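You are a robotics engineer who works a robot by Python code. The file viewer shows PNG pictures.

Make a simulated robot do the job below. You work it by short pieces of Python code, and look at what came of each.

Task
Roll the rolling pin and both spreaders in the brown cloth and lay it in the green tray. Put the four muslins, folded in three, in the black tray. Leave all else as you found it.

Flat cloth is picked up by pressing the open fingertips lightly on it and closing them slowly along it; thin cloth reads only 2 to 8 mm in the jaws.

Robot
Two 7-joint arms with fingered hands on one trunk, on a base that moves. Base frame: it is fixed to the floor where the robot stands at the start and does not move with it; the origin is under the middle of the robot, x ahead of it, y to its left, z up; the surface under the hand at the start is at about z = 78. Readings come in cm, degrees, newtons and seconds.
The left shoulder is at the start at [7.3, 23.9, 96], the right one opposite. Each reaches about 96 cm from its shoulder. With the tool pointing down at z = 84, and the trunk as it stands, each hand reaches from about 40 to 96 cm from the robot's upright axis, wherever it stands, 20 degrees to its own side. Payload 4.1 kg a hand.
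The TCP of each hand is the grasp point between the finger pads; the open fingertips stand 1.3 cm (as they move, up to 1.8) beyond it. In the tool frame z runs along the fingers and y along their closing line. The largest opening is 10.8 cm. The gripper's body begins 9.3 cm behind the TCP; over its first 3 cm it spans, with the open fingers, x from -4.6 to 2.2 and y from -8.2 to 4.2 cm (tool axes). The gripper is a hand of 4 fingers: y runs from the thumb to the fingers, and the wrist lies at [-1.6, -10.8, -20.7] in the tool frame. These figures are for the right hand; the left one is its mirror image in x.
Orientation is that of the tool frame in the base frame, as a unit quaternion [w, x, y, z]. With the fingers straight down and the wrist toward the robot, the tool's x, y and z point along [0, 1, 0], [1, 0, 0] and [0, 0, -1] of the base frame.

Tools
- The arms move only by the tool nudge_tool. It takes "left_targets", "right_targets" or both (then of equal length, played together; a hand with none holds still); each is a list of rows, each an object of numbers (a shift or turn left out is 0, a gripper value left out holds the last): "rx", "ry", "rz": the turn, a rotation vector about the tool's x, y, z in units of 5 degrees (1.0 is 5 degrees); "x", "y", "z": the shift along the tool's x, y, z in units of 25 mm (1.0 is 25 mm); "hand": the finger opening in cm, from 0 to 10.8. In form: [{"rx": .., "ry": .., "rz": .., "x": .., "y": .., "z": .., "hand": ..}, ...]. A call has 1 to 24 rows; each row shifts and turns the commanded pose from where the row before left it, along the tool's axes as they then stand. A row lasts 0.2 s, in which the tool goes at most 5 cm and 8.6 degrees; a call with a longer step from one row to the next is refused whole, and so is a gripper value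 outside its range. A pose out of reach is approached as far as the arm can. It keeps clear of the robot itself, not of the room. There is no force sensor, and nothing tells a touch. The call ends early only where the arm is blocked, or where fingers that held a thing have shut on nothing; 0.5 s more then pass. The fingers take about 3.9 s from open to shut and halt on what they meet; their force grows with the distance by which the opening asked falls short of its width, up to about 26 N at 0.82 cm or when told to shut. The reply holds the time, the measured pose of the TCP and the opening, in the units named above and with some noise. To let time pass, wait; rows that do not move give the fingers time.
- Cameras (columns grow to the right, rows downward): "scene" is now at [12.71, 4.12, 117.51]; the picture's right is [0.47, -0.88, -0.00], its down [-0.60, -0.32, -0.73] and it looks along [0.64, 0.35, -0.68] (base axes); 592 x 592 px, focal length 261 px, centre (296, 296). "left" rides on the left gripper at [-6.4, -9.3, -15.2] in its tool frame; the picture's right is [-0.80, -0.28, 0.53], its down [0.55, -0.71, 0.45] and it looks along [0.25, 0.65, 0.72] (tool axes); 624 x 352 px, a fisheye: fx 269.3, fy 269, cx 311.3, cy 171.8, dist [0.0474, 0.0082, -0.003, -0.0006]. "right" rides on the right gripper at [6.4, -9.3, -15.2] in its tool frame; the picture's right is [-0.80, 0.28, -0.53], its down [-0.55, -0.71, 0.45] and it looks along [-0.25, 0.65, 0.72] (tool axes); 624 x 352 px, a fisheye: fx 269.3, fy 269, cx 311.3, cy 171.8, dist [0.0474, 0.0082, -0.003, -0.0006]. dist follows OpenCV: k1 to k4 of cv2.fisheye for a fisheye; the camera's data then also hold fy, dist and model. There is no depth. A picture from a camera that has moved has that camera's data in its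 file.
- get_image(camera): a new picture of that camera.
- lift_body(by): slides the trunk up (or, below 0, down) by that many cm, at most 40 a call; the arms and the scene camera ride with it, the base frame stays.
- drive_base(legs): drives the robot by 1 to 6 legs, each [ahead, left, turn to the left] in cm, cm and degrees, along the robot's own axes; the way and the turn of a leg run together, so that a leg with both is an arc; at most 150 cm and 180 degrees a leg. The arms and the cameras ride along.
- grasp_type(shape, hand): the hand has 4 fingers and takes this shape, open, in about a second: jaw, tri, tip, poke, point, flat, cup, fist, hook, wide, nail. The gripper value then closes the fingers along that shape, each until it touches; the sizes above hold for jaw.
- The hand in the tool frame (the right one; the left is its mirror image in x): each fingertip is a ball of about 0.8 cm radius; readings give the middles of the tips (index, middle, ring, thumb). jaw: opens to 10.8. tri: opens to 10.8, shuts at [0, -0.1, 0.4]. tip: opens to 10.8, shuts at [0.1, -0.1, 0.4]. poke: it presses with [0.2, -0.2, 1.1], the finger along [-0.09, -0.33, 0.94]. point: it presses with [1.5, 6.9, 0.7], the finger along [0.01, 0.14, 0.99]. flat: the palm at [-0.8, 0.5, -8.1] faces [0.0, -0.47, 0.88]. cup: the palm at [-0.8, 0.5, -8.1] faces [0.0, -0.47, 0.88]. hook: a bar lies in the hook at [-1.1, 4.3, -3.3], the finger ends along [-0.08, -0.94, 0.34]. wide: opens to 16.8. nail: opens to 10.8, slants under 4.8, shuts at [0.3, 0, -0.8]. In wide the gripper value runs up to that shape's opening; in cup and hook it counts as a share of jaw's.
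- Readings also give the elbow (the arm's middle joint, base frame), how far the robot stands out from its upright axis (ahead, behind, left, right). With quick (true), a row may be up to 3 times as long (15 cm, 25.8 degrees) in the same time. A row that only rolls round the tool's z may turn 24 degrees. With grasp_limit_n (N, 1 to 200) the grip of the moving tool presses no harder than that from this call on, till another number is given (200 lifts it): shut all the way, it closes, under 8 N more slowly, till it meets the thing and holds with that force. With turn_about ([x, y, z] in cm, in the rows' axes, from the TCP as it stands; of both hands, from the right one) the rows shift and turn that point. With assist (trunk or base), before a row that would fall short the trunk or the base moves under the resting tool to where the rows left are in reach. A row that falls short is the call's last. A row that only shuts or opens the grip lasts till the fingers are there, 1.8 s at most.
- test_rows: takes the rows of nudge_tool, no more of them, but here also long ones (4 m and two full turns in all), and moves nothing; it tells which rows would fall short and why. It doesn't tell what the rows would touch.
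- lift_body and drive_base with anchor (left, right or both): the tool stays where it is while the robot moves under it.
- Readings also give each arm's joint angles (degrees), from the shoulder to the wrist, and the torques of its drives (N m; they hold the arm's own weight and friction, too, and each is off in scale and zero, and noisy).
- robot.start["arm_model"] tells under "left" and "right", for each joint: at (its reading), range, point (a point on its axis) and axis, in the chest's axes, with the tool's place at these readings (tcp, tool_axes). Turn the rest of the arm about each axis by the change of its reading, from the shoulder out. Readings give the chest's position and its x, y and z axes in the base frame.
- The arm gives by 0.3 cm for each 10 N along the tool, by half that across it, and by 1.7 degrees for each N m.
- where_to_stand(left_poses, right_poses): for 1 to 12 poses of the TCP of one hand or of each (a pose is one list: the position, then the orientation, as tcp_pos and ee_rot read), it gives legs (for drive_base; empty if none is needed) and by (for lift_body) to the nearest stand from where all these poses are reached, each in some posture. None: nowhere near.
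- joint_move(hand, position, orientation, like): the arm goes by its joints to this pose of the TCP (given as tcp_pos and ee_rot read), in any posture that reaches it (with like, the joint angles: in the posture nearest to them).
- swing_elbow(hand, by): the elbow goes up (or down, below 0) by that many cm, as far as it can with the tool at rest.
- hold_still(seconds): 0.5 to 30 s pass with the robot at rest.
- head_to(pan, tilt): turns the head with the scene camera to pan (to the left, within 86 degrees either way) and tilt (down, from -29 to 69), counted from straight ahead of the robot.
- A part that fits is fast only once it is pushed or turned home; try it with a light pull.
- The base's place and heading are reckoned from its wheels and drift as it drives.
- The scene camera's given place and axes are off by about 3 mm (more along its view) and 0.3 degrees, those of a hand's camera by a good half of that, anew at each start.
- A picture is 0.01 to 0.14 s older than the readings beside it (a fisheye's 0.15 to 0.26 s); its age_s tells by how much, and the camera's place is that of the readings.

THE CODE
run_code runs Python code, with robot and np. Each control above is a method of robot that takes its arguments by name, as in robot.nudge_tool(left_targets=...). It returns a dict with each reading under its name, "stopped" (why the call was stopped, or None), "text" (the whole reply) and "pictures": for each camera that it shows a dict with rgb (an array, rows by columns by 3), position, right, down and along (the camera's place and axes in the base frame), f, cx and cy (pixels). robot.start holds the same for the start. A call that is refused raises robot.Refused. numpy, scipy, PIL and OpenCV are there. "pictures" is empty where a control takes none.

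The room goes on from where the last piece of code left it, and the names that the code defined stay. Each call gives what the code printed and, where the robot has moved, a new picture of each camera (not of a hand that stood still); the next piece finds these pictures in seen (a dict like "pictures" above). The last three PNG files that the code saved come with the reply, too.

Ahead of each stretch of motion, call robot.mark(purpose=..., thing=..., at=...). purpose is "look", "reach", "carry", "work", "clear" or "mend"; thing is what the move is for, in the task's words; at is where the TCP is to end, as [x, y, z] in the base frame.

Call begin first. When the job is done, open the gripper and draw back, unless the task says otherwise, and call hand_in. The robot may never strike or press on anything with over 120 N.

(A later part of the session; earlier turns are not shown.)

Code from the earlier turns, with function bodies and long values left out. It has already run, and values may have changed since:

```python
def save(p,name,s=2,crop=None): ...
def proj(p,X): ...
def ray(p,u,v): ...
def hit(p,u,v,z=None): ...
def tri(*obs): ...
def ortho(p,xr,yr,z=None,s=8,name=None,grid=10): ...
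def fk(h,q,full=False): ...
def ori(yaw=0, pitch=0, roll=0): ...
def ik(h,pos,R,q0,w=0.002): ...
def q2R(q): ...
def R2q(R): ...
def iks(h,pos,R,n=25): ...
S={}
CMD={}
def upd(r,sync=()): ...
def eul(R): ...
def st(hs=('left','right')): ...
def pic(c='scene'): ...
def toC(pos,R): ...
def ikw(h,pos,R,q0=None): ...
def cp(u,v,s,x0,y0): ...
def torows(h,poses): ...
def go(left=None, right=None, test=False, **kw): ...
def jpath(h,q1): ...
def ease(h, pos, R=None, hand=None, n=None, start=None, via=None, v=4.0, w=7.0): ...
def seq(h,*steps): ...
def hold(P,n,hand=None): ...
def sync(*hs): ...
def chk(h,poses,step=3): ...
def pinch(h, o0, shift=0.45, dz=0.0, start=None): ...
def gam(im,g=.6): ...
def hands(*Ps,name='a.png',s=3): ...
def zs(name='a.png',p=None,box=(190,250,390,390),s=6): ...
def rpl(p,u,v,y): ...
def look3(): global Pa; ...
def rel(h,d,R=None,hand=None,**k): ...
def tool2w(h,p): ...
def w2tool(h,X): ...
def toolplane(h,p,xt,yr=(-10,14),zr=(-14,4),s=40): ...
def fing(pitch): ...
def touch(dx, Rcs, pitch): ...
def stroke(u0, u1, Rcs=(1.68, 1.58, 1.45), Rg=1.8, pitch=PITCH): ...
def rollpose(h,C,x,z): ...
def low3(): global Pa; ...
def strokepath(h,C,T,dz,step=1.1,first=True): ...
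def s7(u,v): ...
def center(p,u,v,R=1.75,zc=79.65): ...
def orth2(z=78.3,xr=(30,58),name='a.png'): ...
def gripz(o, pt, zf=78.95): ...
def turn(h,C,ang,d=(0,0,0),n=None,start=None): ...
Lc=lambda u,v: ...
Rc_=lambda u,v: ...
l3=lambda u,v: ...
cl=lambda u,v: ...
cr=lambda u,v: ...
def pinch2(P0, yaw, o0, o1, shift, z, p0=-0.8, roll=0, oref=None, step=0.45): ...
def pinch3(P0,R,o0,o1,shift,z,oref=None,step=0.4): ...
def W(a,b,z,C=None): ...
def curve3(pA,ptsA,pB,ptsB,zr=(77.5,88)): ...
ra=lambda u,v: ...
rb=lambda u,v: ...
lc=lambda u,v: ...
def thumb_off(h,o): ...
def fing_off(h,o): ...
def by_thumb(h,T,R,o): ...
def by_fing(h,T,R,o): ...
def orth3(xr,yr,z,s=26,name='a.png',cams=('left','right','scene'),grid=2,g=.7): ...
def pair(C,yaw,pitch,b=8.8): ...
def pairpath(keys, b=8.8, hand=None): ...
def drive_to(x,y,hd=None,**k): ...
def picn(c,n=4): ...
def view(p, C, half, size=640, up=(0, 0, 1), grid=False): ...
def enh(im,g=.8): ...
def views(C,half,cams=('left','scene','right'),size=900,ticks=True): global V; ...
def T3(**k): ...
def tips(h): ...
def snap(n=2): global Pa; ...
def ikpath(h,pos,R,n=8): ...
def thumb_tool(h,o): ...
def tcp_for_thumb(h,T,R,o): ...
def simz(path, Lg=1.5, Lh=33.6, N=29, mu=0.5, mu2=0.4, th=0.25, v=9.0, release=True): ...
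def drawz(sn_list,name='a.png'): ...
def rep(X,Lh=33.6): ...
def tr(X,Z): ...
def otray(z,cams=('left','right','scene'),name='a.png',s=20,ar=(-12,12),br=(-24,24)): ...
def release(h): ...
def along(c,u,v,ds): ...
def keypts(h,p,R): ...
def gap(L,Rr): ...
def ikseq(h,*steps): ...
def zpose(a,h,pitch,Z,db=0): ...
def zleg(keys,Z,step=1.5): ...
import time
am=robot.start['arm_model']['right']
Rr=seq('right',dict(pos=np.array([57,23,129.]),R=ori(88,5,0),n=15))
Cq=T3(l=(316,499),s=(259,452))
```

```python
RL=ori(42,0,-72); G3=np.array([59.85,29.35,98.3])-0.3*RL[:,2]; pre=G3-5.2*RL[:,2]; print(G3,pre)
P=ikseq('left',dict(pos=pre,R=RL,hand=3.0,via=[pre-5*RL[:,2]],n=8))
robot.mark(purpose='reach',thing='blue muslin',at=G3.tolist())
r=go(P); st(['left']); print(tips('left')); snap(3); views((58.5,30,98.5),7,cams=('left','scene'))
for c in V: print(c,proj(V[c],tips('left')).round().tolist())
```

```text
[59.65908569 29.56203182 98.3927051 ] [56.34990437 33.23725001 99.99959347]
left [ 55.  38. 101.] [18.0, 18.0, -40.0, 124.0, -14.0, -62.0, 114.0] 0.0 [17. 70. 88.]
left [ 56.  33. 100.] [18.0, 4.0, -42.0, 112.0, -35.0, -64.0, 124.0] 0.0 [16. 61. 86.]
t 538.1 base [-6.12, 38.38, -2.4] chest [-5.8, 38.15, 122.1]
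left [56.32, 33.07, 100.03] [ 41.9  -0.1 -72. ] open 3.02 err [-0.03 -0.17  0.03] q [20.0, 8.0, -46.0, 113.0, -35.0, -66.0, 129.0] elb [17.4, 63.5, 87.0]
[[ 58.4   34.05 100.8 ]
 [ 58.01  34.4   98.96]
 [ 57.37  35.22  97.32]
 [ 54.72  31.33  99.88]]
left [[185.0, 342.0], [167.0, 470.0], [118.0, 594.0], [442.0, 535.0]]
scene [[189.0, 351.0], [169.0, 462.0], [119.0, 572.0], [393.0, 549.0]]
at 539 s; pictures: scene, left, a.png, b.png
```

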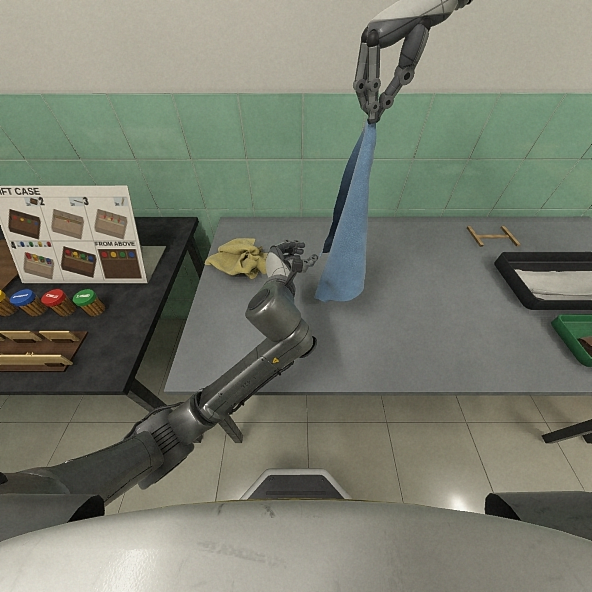

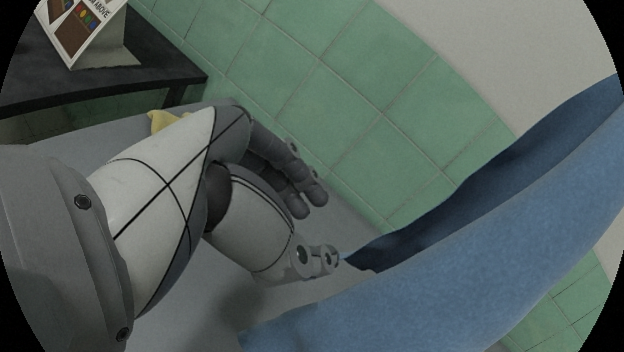

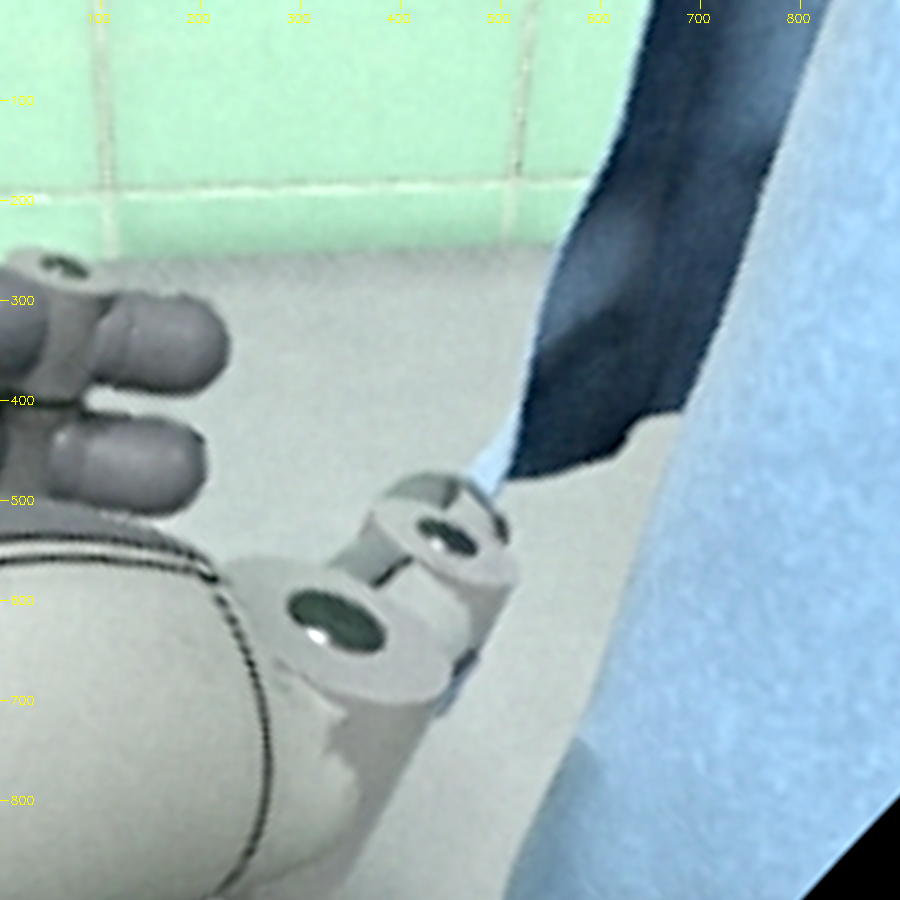

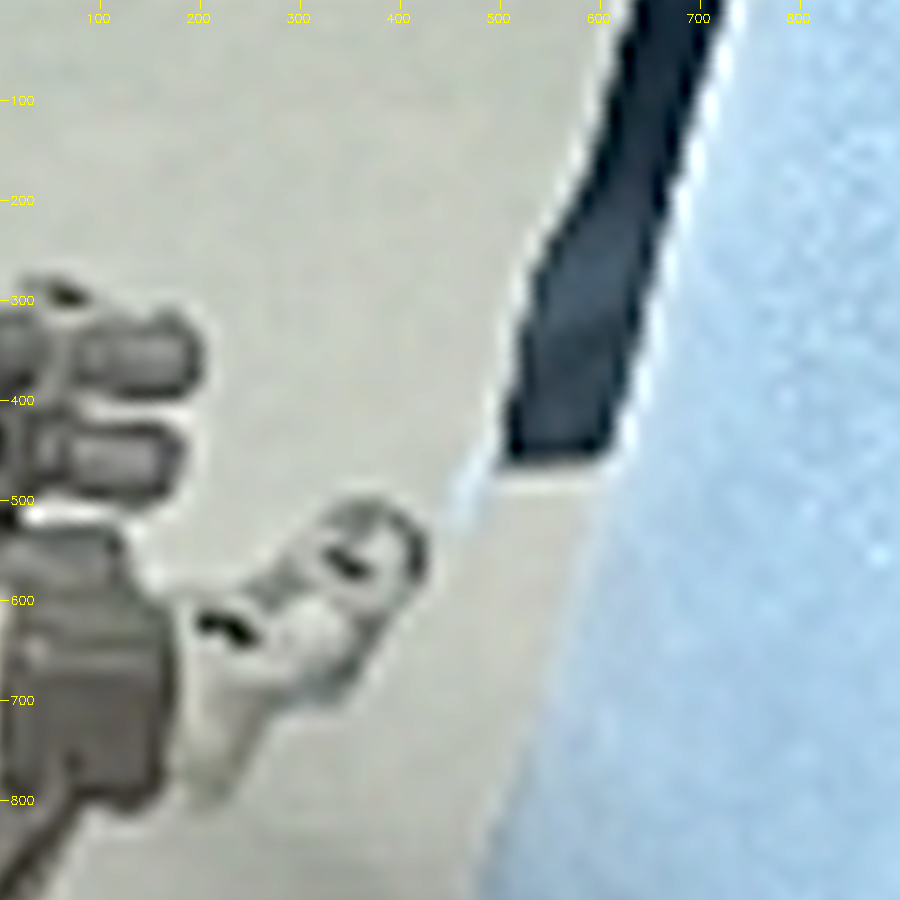

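```python
print(proj(V['scene'],Cq[0]).round(), proj(V['left'],Cq[0]).round())
G3b=G3-0.2*RL[:,1]
P=ikseq('left',dict(pos=G3b,via=[G3-2.6*RL[:,2]-0.7*RL[:,1]],n=6))
r=go(P); st(['left']); print(tips('left')); snap(2); views((59,29.5,98.5),6,cams=('left','scene'))
```

```text
[444. 543.] [440. 548.]
left [59. 30. 99.] [24.0, 5.0, -46.0, 103.0, -36.0, -63.0, 132.0] 0.0 [19. 61. 88.]
left [60. 29. 98.] [24.0, 4.0, -46.0, 102.0, -36.0, -62.0, 133.0] 0.0 [20. 60. 88.]
t 541.0 base [-6.12, 38.38, -2.4] chest [-5.79, 38.16, 122.1]
left [59.48, 29.49, 98.47] [ 41.8   0.1 -71.9] open 3.02 err [-0.03  0.06  0.08] q [28.0, 9.0, -51.0, 103.0, -34.0, -66.0, 139.0] elb [22.1, 63.4, 89.3]
[[61.56 30.47 99.24]
 [61.17 30.83 97.4 ]
 [60.53 31.65 95.77]
 [57.88 27.75 98.32]]
at 542 s; pictures: scene, left, a.png, b.png
```

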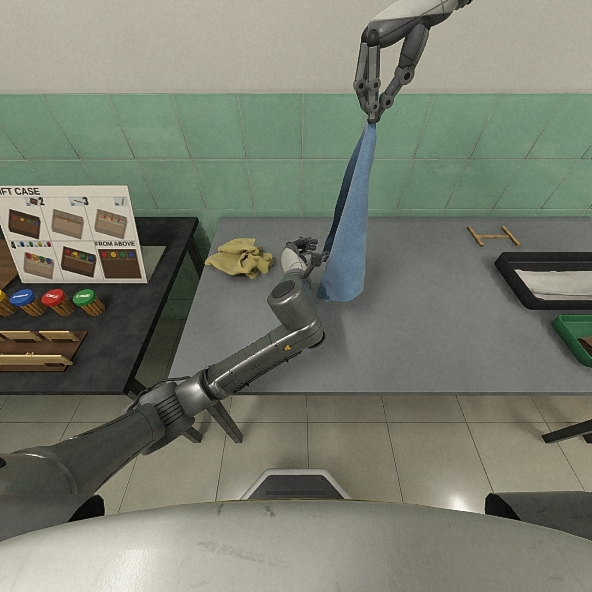

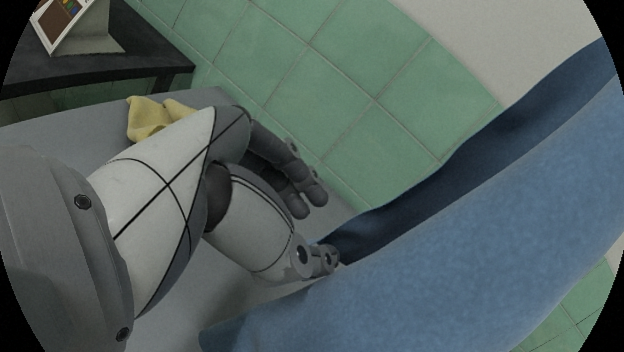

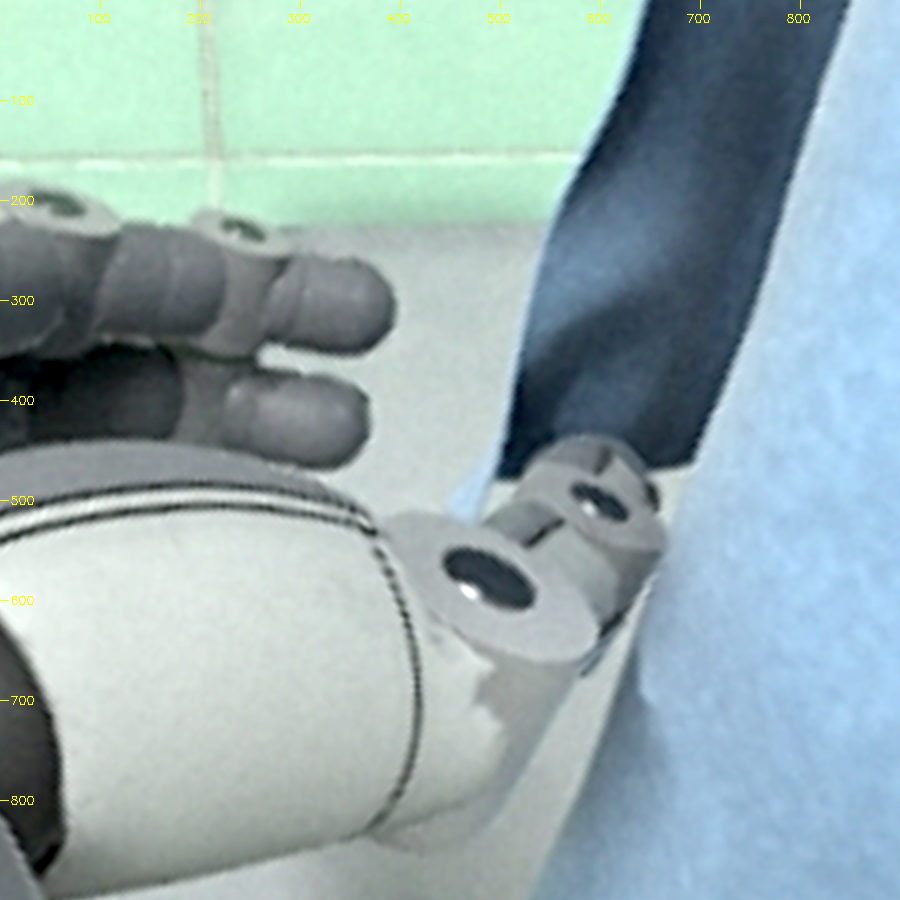

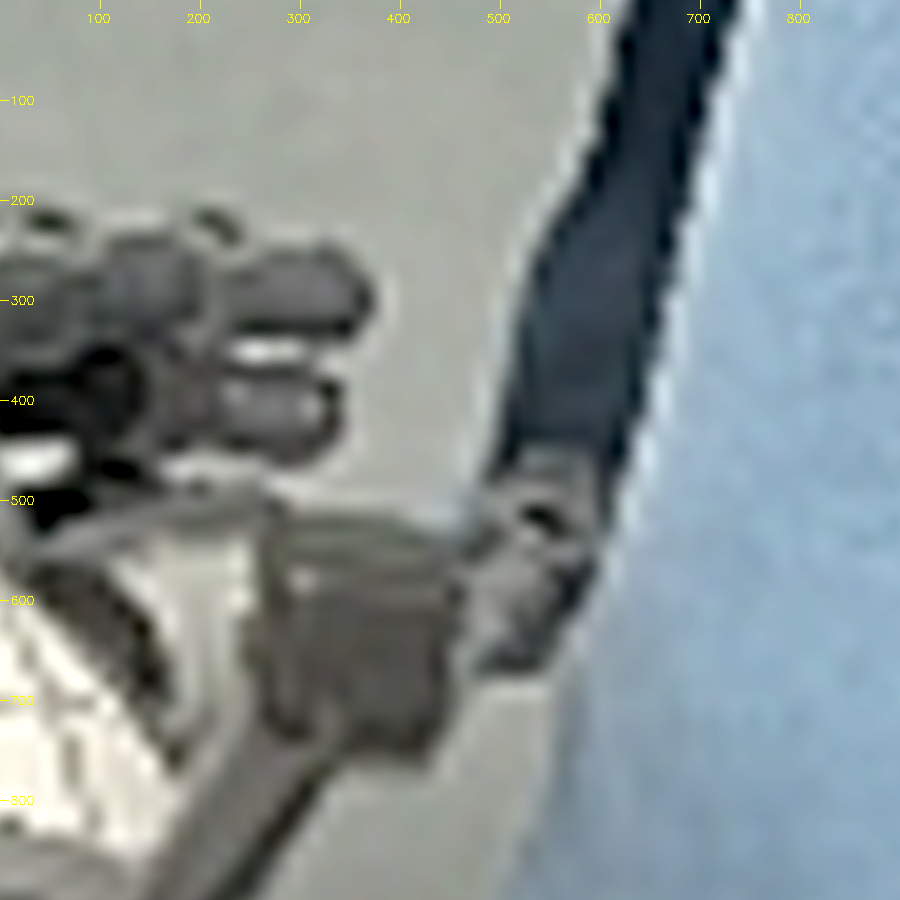

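```python
G3c=G3b+np.array([0.25,-0.65,0.05])
P=[(G3b+(G3c-G3b)*s,RL,o) for s,o in ((.5,3.0),(1,2.6),(1,2.0),(1,1.4),(1,0),(1,0),(1,0),(1,0))]
r=go(P,grasp_limit_n=15); st(['left']); print(tips('left')); snap(2); views((59.5,29,98.5),5,cams=('left','scene'))
```

```text
t 546.9 base [-6.12, 38.38, -2.4] chest [-5.78, 38.14, 122.1]
left [59.76, 28.81, 98.48] [ 41.8   0.1 -71.9] open 0.0 err [-0.    0.03  0.04] q [29.0, 8.0, -51.0, 102.0, -35.0, -66.0, 139.0] elb [22.3, 62.8, 89.4]
[[60.77 28.71 99.03]
 [59.95 28.87 97.36]
 [59.27 29.42 95.78]
 [59.68 28.21 98.44]]
at 547 s; pictures: scene, left, a.png, b.png
```

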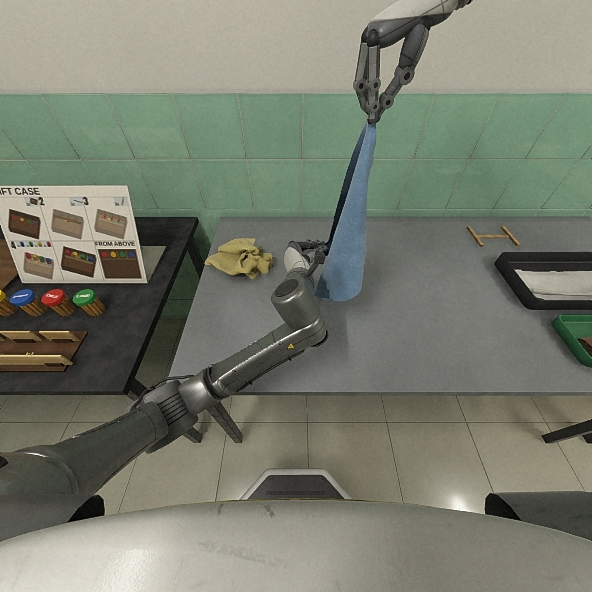

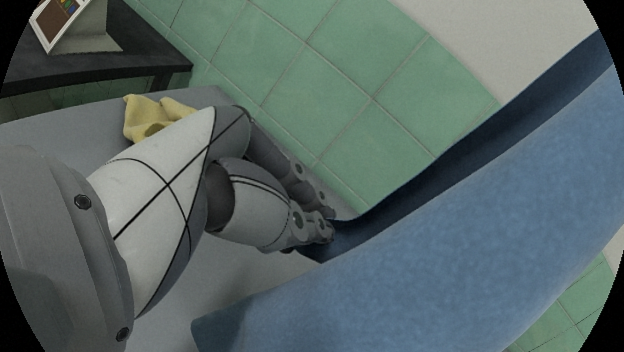

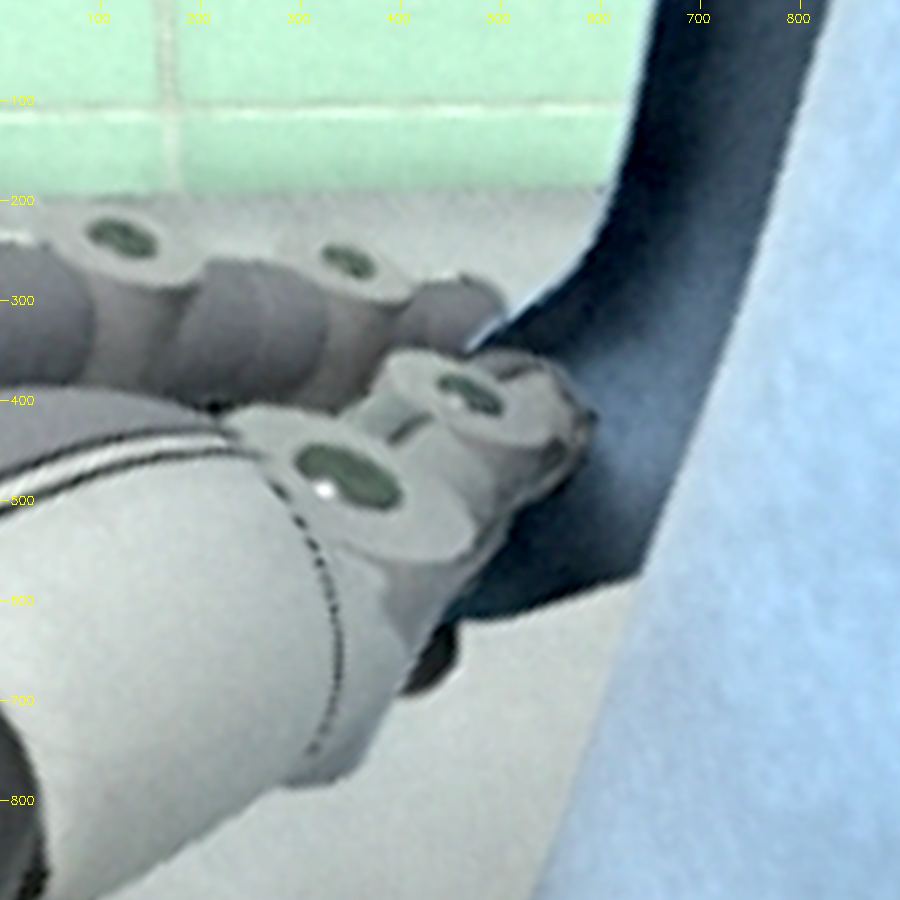

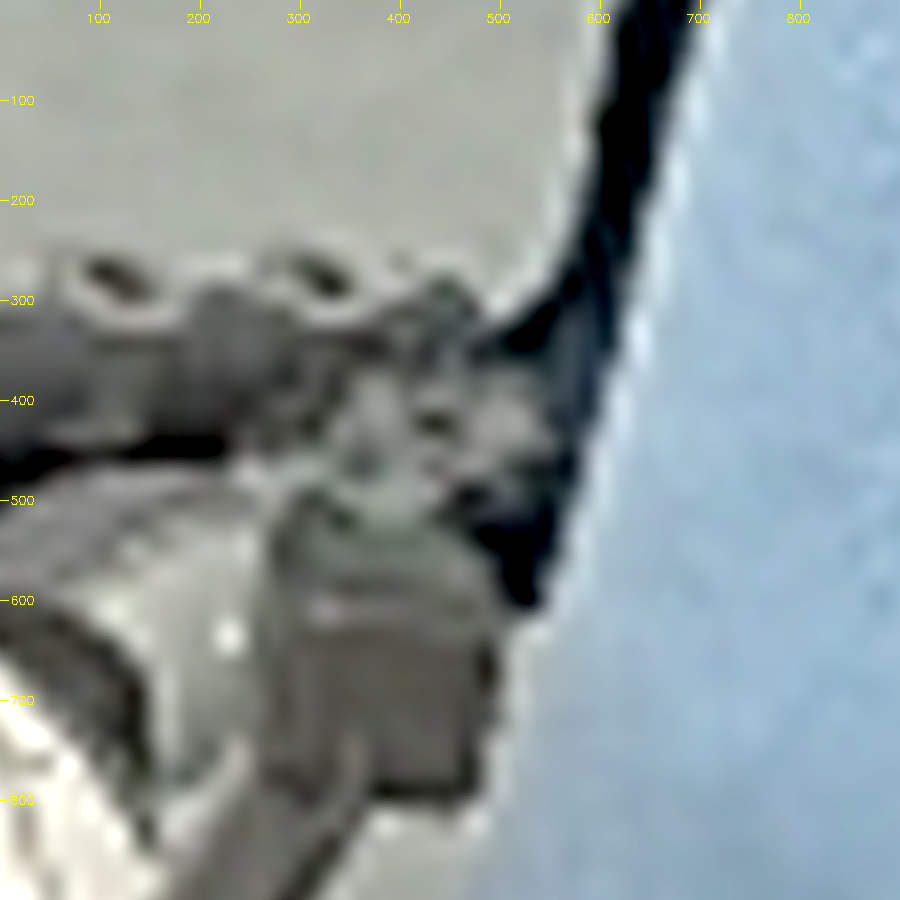

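```python
l,r_=pair((56,19,121),-2.6,10,14.8)
RRf=ori(135,-6,0)
L=seq('left',dict(pos=l[0],R=l[1],via=[(59,37,104)],n=19))
Rr=seq('right',dict(pos=r_[0],R=RRf,via=[(56,12,126)],n=19))
print(np.round([np.linalg.norm(a[0]-b[0]) for a,b in zip(L,Rr)],1),gap(L,Rr))
chk('left',L,4); chk('right',Rr,4)
```

```text
[30.9 30.3 29.7 29.2 28.7 28.2 27.8 27.5 27.3 27.1 27.  27.  27.2 27.4
 27.7 28.1 28.6 29.3 29.6] [25. 24. 24. 23. 23. 23. 22. 22. 21. 21. 21. 21. 22. 22. 22. 23. 24. 24.
 25.]
left [ 59.  31. 101.] [33.0, 15.0, -51.0, 110.0, -23.0, -73.0, 127.0] 0.0 [25. 66. 92.]
left [ 59.  34. 106.] [43.0, 21.0, -49.0, 119.0, -5.0, -87.0, 110.0] 0.0 [31. 69. 97.]
left [ 58.  35. 111.] [55.0, 24.0, -47.0, 122.0, 12.0, -100.0, 97.0] 0.0 [ 36.  69. 105.]
left [ 57.  34. 116.] [67.0, 25.0, -44.0, 119.0, 27.0, -110.0, 85.0] 0.0 [ 40.  66. 112.]
left [ 57.  34. 121.] [80.0, 26.0, -46.0, 114.0, 41.0, -115.0, 77.0] 0.0 [ 42.  64. 120.]
right [ 57.  20. 128.] [108.0, 61.0, -77.0, 79.0, 144.0, -80.0, -51.0] 0.0 [ 29.  -7. 141.]
right [ 56.  16. 127.] [105.0, 62.0, -75.0, 75.0, 144.0, -90.0, -63.0] 0.0 [ 30.  -7. 140.]
right [ 56.  12. 125.] [103.0, 62.0, -75.0, 72.0, 143.0, -98.0, -74.0] 0.0 [ 30.  -8. 139.]
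right [ 56.   8. 123.] [101.0, 62.0, -75.0, 71.0, 140.0, -106.0, -86.0] 0.0 [ 30.  -8. 138.]
right [ 55.   4. 121.] [99.0, 63.0, -75.0, 71.0, 137.0, -111.0, -96.0] 0.0 [ 30.  -9. 137.]
at 547 s; pictures: none, as the robot has not moved
```

```python
RRf=ori(132,-15,0)
L=seq('left',dict(pos=l[0],R=ori(-2.6,16,0),via=[(59,38,104)],n=19))
Rr=seq('right',dict(pos=r_[0],R=RRf,via=[(56,11,126)],n=19))
print(np.round([np.linalg.norm(a[0]-b[0]) for a,b in zip(L,Rr)],1))
chk('left',L,6); chk('right',Rr,6)
go(L,Rr,test=True);
```

```text
[31.  30.4 30.  29.5 29.1 28.7 28.4 28.1 27.9 27.7 27.6 27.6 27.7 27.8
 28.1 28.4 28.8 29.3 29.6]
left [60. 29. 99.] [29.0, 10.0, -51.0, 103.0, -32.0, -67.0, 137.0] 0.0 [23. 63. 90.]
left [ 59.  34. 105.] [42.0, 22.0, -50.0, 119.0, -8.0, -86.0, 111.0] 0.0 [31. 69. 97.]
left [ 58.  35. 114.] [60.0, 25.0, -48.0, 123.0, 15.0, -104.0, 91.0] 0.0 [ 38.  68. 108.]
left [ 57.  34. 121.] [77.0, 25.0, -47.0, 116.0, 32.0, -115.0, 76.0] 0.0 [ 42.  64. 119.]
right [ 57.  22. 129.] [109.0, 61.0, -78.0, 82.0, 143.0, -75.0, -45.0] 0.0 [ 29.  -7. 142.]
right [ 56.  16. 127.] [107.0, 62.0, -77.0, 77.0, 142.0, -88.0, -61.0] 0.0 [ 29.  -7. 141.]
right [ 56.  10. 124.] [105.0, 64.0, -77.0, 77.0, 138.0, -98.0, -77.0] 0.0 [ 29.  -8. 140.]
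right [ 55.   4. 121.] [102.0, 66.0, -78.0, 80.0, 132.0, -103.0, -92.0] 0.0 [ 28. -10. 138.]
every row is in reach
left fingertips at the last pose, as now bent (base frame): [[57.4, 33.0, 120.6], [57.0, 34.8, 120.6], [56.7, 36.7, 120.9], [56.3, 33.7, 120.5]]
right fingertips at the last pose, as now bent (base frame): [[54.4, 3.6, 120.5], [56.2, 4.7, 120.8], [57.4, 6.1, 121.0], [55.4, 3.8, 120.9]]
at 547 s; pictures: scene
```

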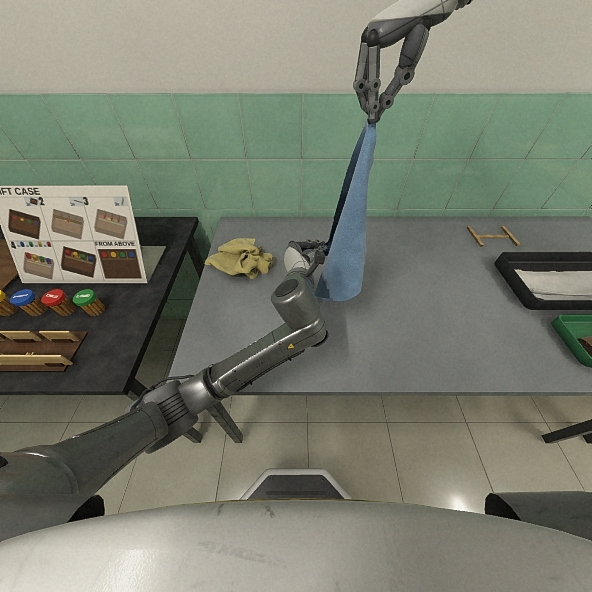

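```python
robot.mark(purpose='work',thing='blue muslin',at=[56,19,121])
r=go(L,Rr); st()
time.sleep(2); snap(2); views((56,19,104),22)
```

```text
t 552.4 base [-6.12, 38.38, -2.4] chest [-5.73, 38.13, 122.26]
left [56.58, 33.84, 121.04] [-2.3 16.3 -0.1] open 0.0 err [-0.09  0.06  0.04] q [84.0, 32.0, -56.0, 119.0, 41.0, -109.0, 86.0] elb [41.6, 67.7, 124.6]
right [55.28, 4.19, 121.03] [ 1.32e+02 -1.51e+01 -1.00e-01] open 0.0 err [-0.05 -0.03  0.03] q [102.0, 67.0, -77.0, 82.0, 132.0, -103.0, -91.0] elb [27.6, -10.3, 138.7]
at 553 s; pictures: scene, right, left, a.png, b.png, c.png
```

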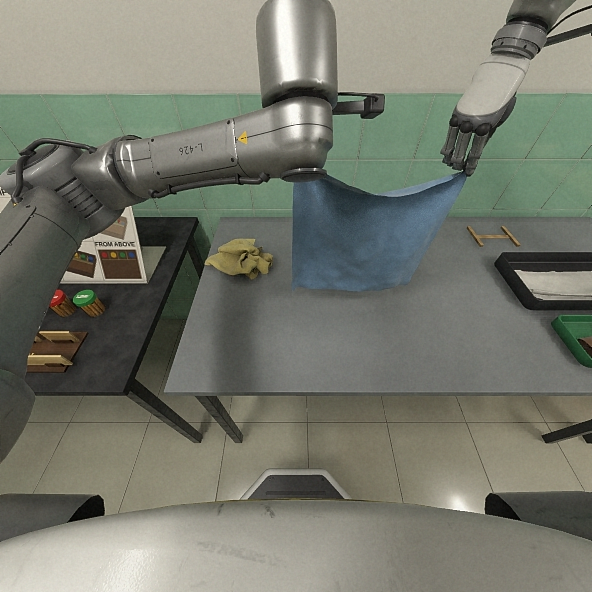

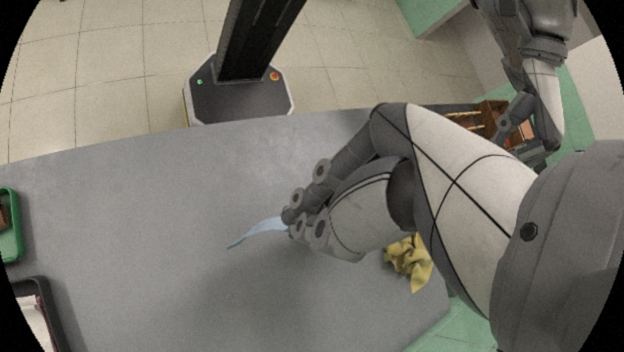

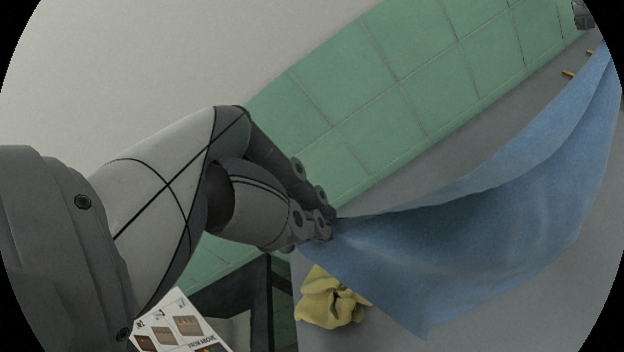

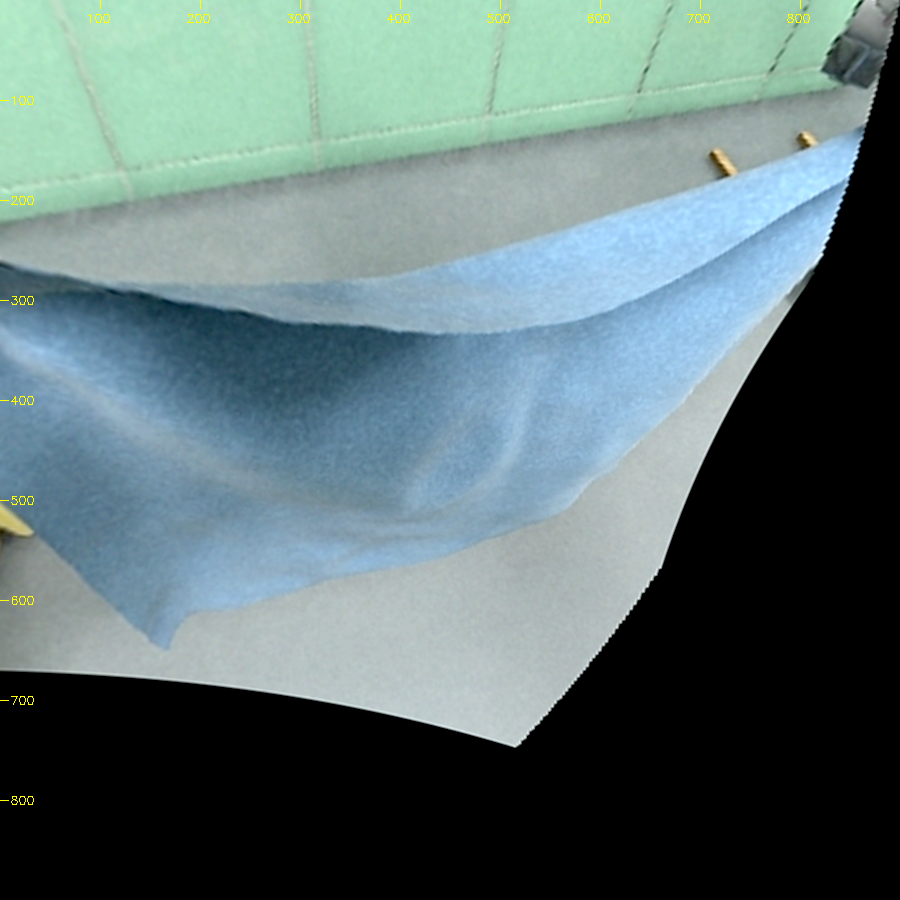

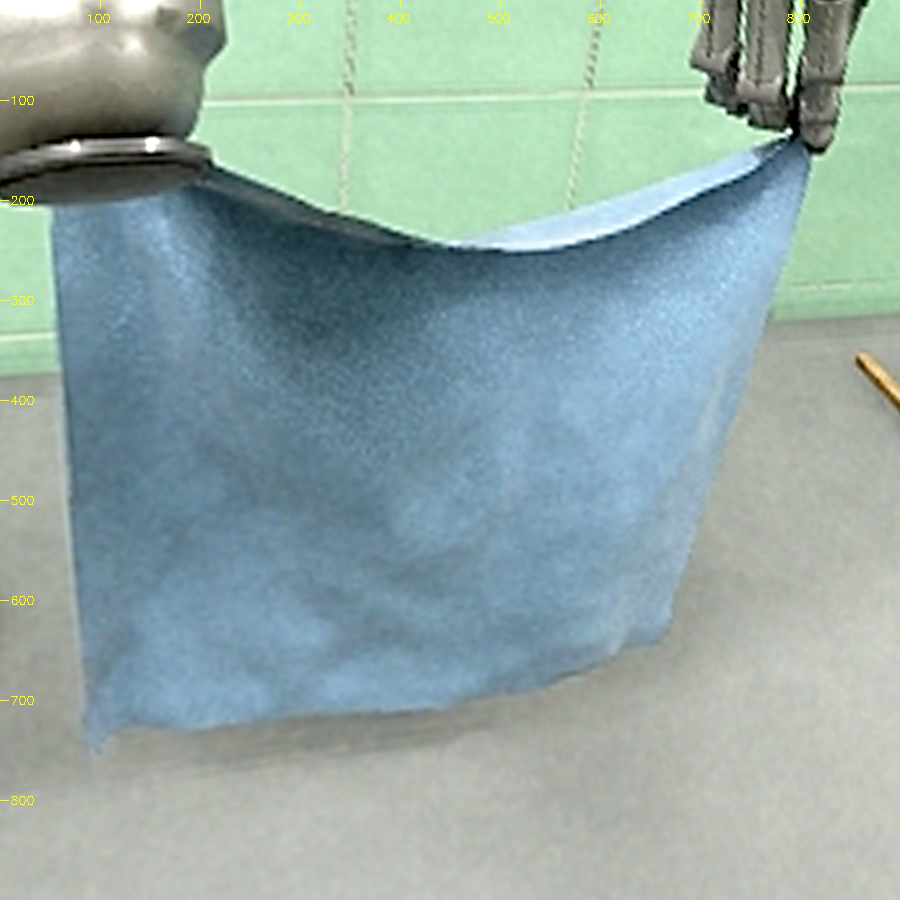

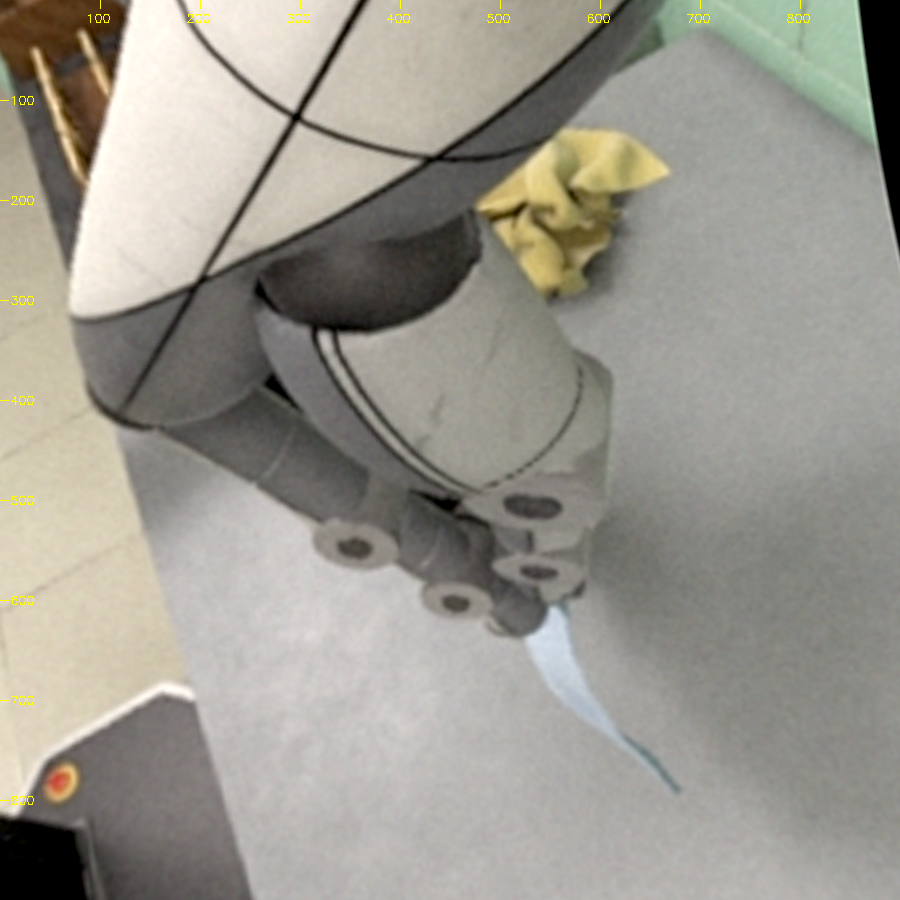

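```python
print('BL',T3(l=(168,651),s=(96,755)),'BR',T3(s=(661,645),r=(680,793)))
top=curve3(V['scene'],[(220,170),(280,200),(340,220),(400,240),(450,248),(520,252),(580,243),(640,222),(700,192),(760,160),(795,135)],V['left'],[(-300,200),(0,262),(100,285),(200,305),(300,323),(400,328),(480,334),(580,321),(680,280),(760,232),(850,178),(1000,80)],zr=(110,123))
print(top); X=np.vstack([tips('left')[[0,1,3]].mean(0),top[:,:3],tips('right')[[0,1,3]].mean(0)]); print(np.linalg.norm(np.diff(X,axis=0),axis=1).round(1),np.linalg.norm(np.diff(X,axis=0),axis=1).sum())
print(curve3(V['scene'],[(120,730),(200,728),(320,714),(440,708),(540,689),(600,665)],V['left'],[(185,613),(250,603),(330,578),(440,557),(510,530),(565,512),(600,475)],zr=(82,95)))
```

```text
BL (array([56.51, 36.9 , 85.51]), [0.13, 0.13]) BR (array([57.31,  3.22, 85.85]), [0.13, 0.13])
[[ 56.19  29.95 119.29   1.68]
 [ 55.88  27.58 117.99   0.61]
 [ 55.14  25.22 117.3    0.92]
 [ 55.04  22.62 116.25   0.26]
 [ 54.29  20.62 116.13   0.42]
 [ 53.87  17.6  115.94   1.24]
 [ 53.84  14.88 116.19   1.  ]
 [ 53.88  12.18 117.     0.65]
 [ 54.07   9.45 118.17   1.37]
 [ 54.33   6.68 119.41   1.9 ]
 [ 54.31   5.26 120.52   0.43]]
[4.1 2.7 2.6 2.8 2.1 3.1 2.7 2.8 3.  3.  1.8 1.6] 32.394702085414096
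[[59.02 35.57 84.41  3.3 ]
 [57.98 31.28 84.66  0.15]
 [57.59 24.51 84.6   0.12]
 [56.42 17.67 84.72  0.32]
 [56.4  11.48 84.91  0.38]
 [55.73  8.22 86.89  0.69]]
at 553 s; pictures: none, as the robot has not moved
```

```python
def zpose(a,h,pitch,Z,db=0):
    yw=np.radians(Z['yaw']); C=np.array([Z['c'][0]+a*np.cos(yw)-db*np.sin(yw),Z['c'][1]+a*np.sin(yw)+db*np.cos(yw),Z['floor']+h])
    l,r_=pair(C,Z['yaw'],pitch,Z['b']); k=Z['dz']*min(1,h/15.); e=(Z['dz']-k)*np.array([np.cos(yw),np.sin(yw),0])*(-0.5)
    rl,rr=Z.get('roll',(0,0))
    Rl=Z['Rl'](pitch) if 'Rl' in Z else ori(Z['yaw'],pitch,rl); Rr_=Z['Rr'](pitch) if 'Rr' in Z else ori(Z['yaw'],pitch,rr)
    return (l[0]+[0,0,k/2]-e,Rl),(r_[0]-[0,0,k/2]+e,Rr_)
Z=dict(c=(61.1,-58.1),yaw=-3.0,floor=80.2,b=15.8,dz=0,Rr=lambda p: ori(132,-4-1.0*p if p>0 else -4-0.6*p,0)); Lh=35.5
K0=(-7.2,Lh+.5,12,1);K1=(-3.6,Lh-1.1,10,1);K2=(5.4,Lh-10.6,2,1);K3=(-7.8,Lh-22.6,0,1);K4=(3.0,2.9,-14,1)
for by in (-40,-47,-55):
    off=np.array([-6.12+5,38.38-by,0]); print('base y',by)
    L,Rr=zleg([K0,K1,K2,K3,K4],Z)
    for h,P in (('left',L),('right',Rr)):
        q=S[h+'_joint angles']; Q=[]
        for p,R,_ in P: q,e,el=ikw(h,p+off,R,q); Q.append(np.r_[q,e,el[2]])
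        Q=np.array(Q); print(' ',h,Q.min(0).round(),Q.max(0).round())
```

```text
base y -40
  left [  59.   24.  -69.   81.   30. -108.   70.    0.  108.] [ 77.  36. -56. 125.  44. -76.  88.   0. 121.]
  right [  68.   26.  -82.   21.   91. -107. -129.    0.  113.] [ 98.  69. -43.  92. 130. -80. -88.   1. 137.]
base y -47
  left [  54.   32.  -66.   87.   29. -105.   66.    0.  107.] [ 72.  46. -52. 131.  44. -76.  84.   0. 120.]
  right [  70.   22.  -82.   21.   94. -105. -124.    0.  113.] [100.  64. -46.  94. 131. -76. -81.   0. 137.]
base y -55
  left [ 46.  40. -62.  92.  30. -98.  60.   0. 107.] [ 66.  58. -46. 135.  47. -74.  77.   0. 120.]
  right [  74.   20.  -83.   25.  120.  -96. -118.    0.  114.] [102.  56. -71.  95. 131. -72. -74.   0. 138.]
at 553 s; pictures: none, as the robot has not moved
```

```python
off=np.array([-6.12+2,38.38+43,0])
L,Rr=zleg([K0,K1,K2,K3,K4],Z)
for h,P in (('left',L),('right',Rr)):
    q=S[h+'_joint angles']; Q=[]
    for p,R,_ in P: q,e,el=ikw(h,p+off,R,q); Q.append(np.r_[q,e,el[2]])
    Q=np.array(Q); print(' ',h,Q.min(0).round(),Q.max(0).round())
robot.mark(purpose='carry',thing='blue muslin',at=[56,-57,121.5])
l,r_=pair((52.5,22.5,121.3),-2.6,16,15.75)
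r=go(seq('left',dict(pos=l[0],R=l[1],n=5)),seq('right',dict(pos=r_[0],R=ori(132,-15,0),n=5)))
drive_to(-2,-43); st()
time.sleep(2); snap(2); views((57,-58,102),26)
```

```text
left [  56.   29.  -69.   91.   28. -111.   72.    0.  107.] [ 75.  40. -54. 133.  44. -79.  89.   0. 120.]
  right [  71.   37.  -83.   42.  126.  -98. -120.    0.  116.] [ 99.  71. -78. 100. 131. -75. -82.   0. 137.]
[7.52, -81.14, 0.0] None
t 559.3 base [-2.31, -41.24, -2.5] chest [-1.56, -41.47, 122.21]
left [57.38, -41.73, 121.27] [-2.6 16.3 -0.1] open 0.0 err [0. 0. 0.] q [92.0, 46.0, -65.0, 130.0, 51.0, -102.0, 98.0] elb [43.6, -5.7, 131.5]
right [55.73, -73.26, 121.32] [131.6 -15.1  -0. ] open 0.0 err [0. 0. 0.] q [103.0, 70.0, -77.0, 92.0, 134.0, -100.0, -85.0] elb [29.6, -91.5, 139.3]
at 559 s; pictures: scene, right, left, a.png, b.png, c.png
```

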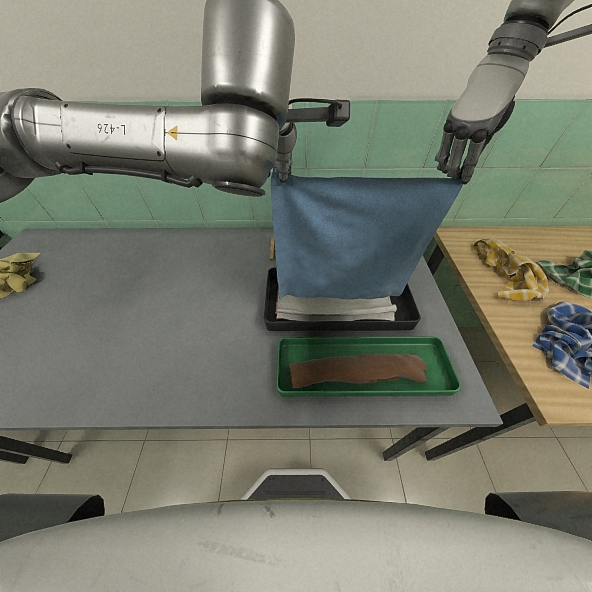

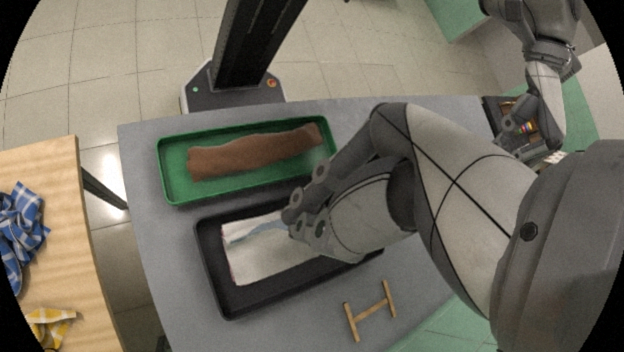

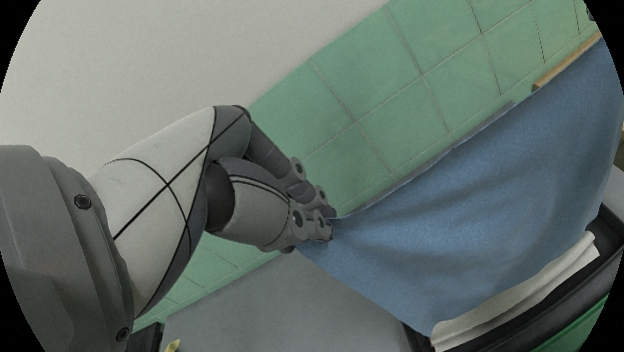

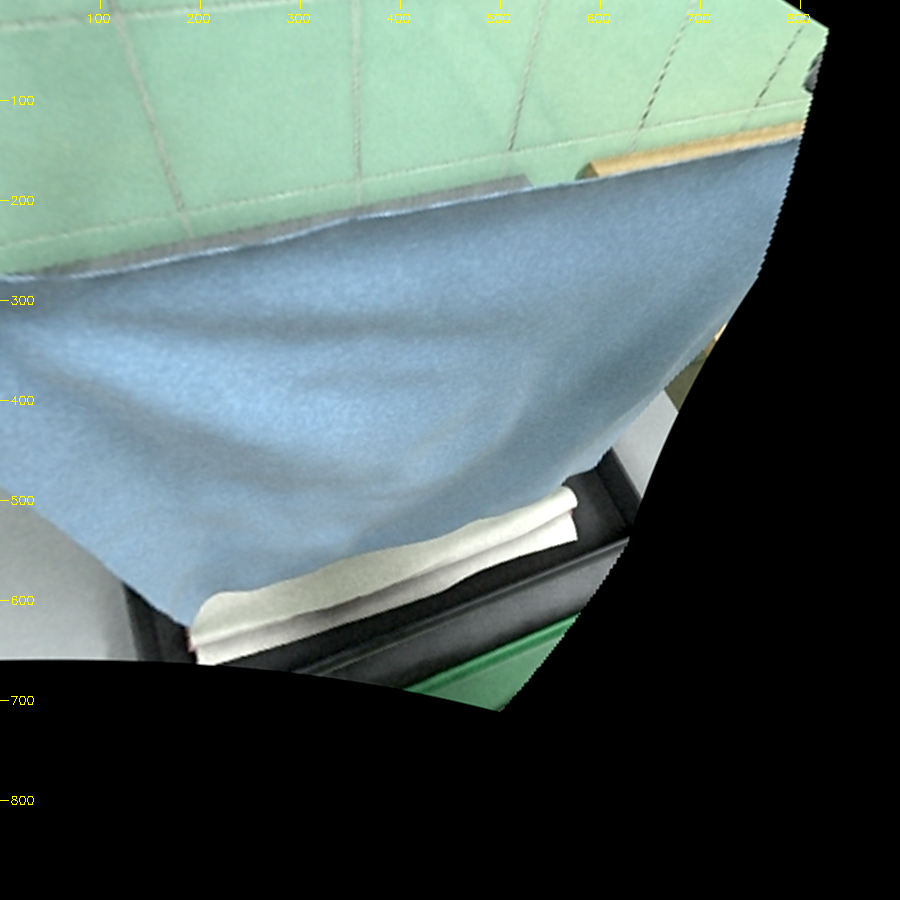

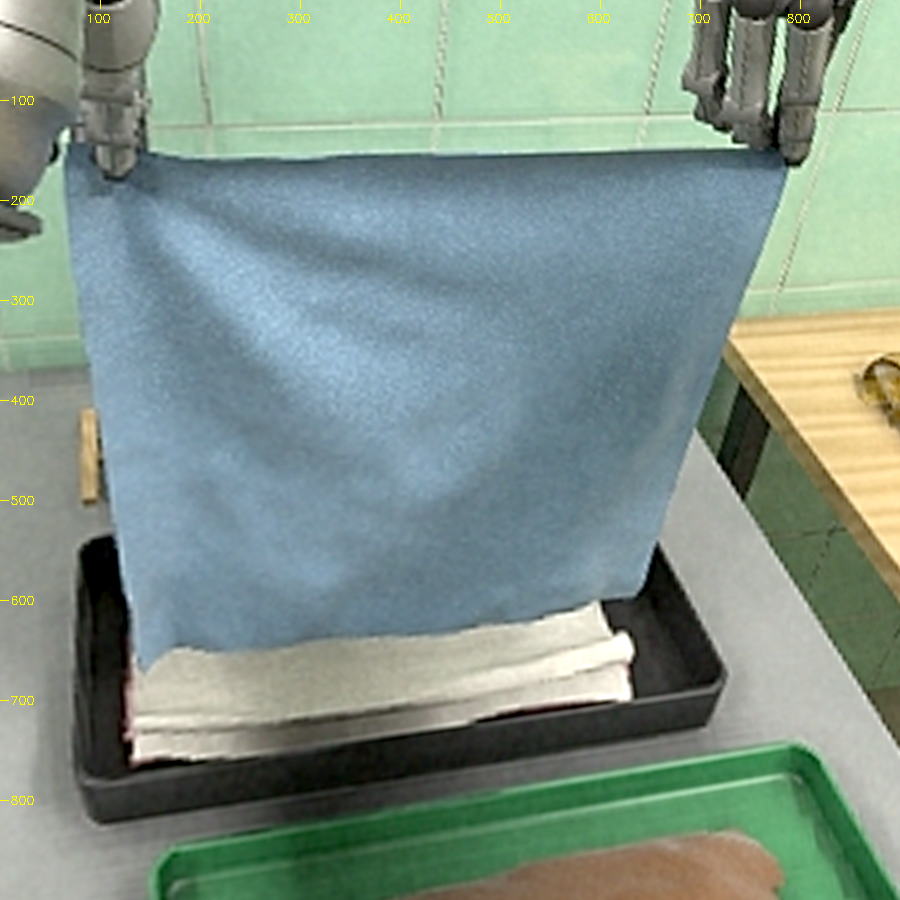

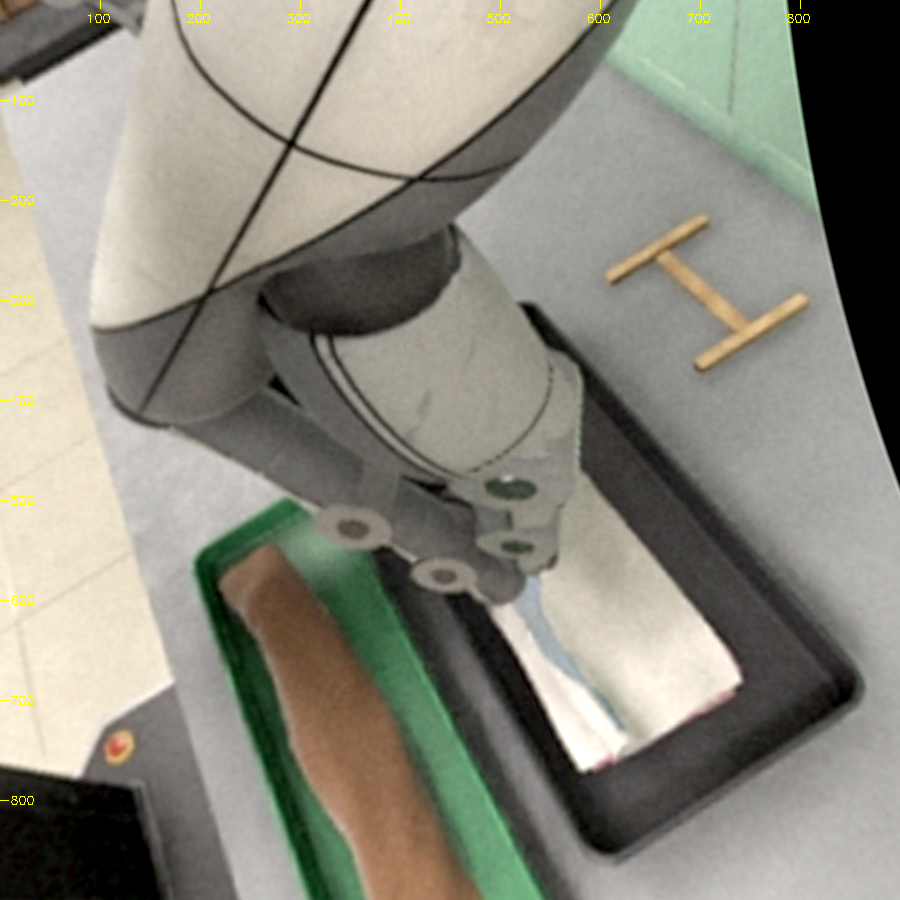

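```python
def ab(X):
    yw=np.radians(Z['yaw']); d=np.array(X)[...,:2]-Z['c']; return np.stack([d@[np.cos(yw),np.sin(yw)],d@[-np.sin(yw),np.cos(yw)],np.array(X)[...,2]],-1).round(1)
BL=T3(l=(190,630),s=(146,673)); BR=T3(l=(600,466),s=(637,597),r=(628,733)); print(BL,BR,ab(BL[0]),ab(BR[0]))
print(ab(curve3(V['scene'],[(180,648),(260,652),(340,641),(440,632),(520,620),(590,601)],V['left'],[(215,594),(270,592),(330,567),(400,548),(480,520),(540,496),(560,485),(568,476),(600,466)],zr=(82,95))[:,:3]))
print('hands',ab(CMD['left'][0]),ab(CMD['right'][0]))
for nm,k in dict(nearR=dict(l=(577,540),s=(632,700),r=(588,772)),foldR=dict(l=(570,490),s=(625,633),r=(612,757)),nearL=dict(l=(198,664),s=(133,764)),foldL=dict(l=(192,640),s=(133,716))).items():
    X,e=T3(**k); print(nm,ab(X),e)
print('farR',ab(hit(V['right'],741,681,79.8)))
otray(80.0,cams=('right','scene'))
```

```text
(array([ 57.36, -39.52,  85.86]), [0.05, 0.05]) (array([ 56.8 , -73.65,  86.95]), [0.94, 0.91, 0.08]) [-4.7 18.4 85.9] [ -3.5 -15.8  87. ]
[[ -2.5  16.3  85.3]
 [ -3.8  11.2  85.5]
 [ -3.7   5.9  85.5]
 [ -4.   -0.8  85.6]
 [ -3.9  -6.4  85.8]
 [ -3.9 -11.3  87. ]]
hands [ -4.6  16.2 121.3] [ -4.6 -15.4 121.3]
nearR [ -7.  -15.2  79. ] [0.16, 0.28, 0.13]
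foldR [ -4.1 -15.2  83. ] [0.77, 0.55, 1.15]
nearL [-5.3 20.  77.1] [0.13, 0.13]
foldL [-4.1 19.5 80.7] [0.24, 0.24]
farR [  5.8 -15.6  79.8]
at 559 s; pictures: a.png
```

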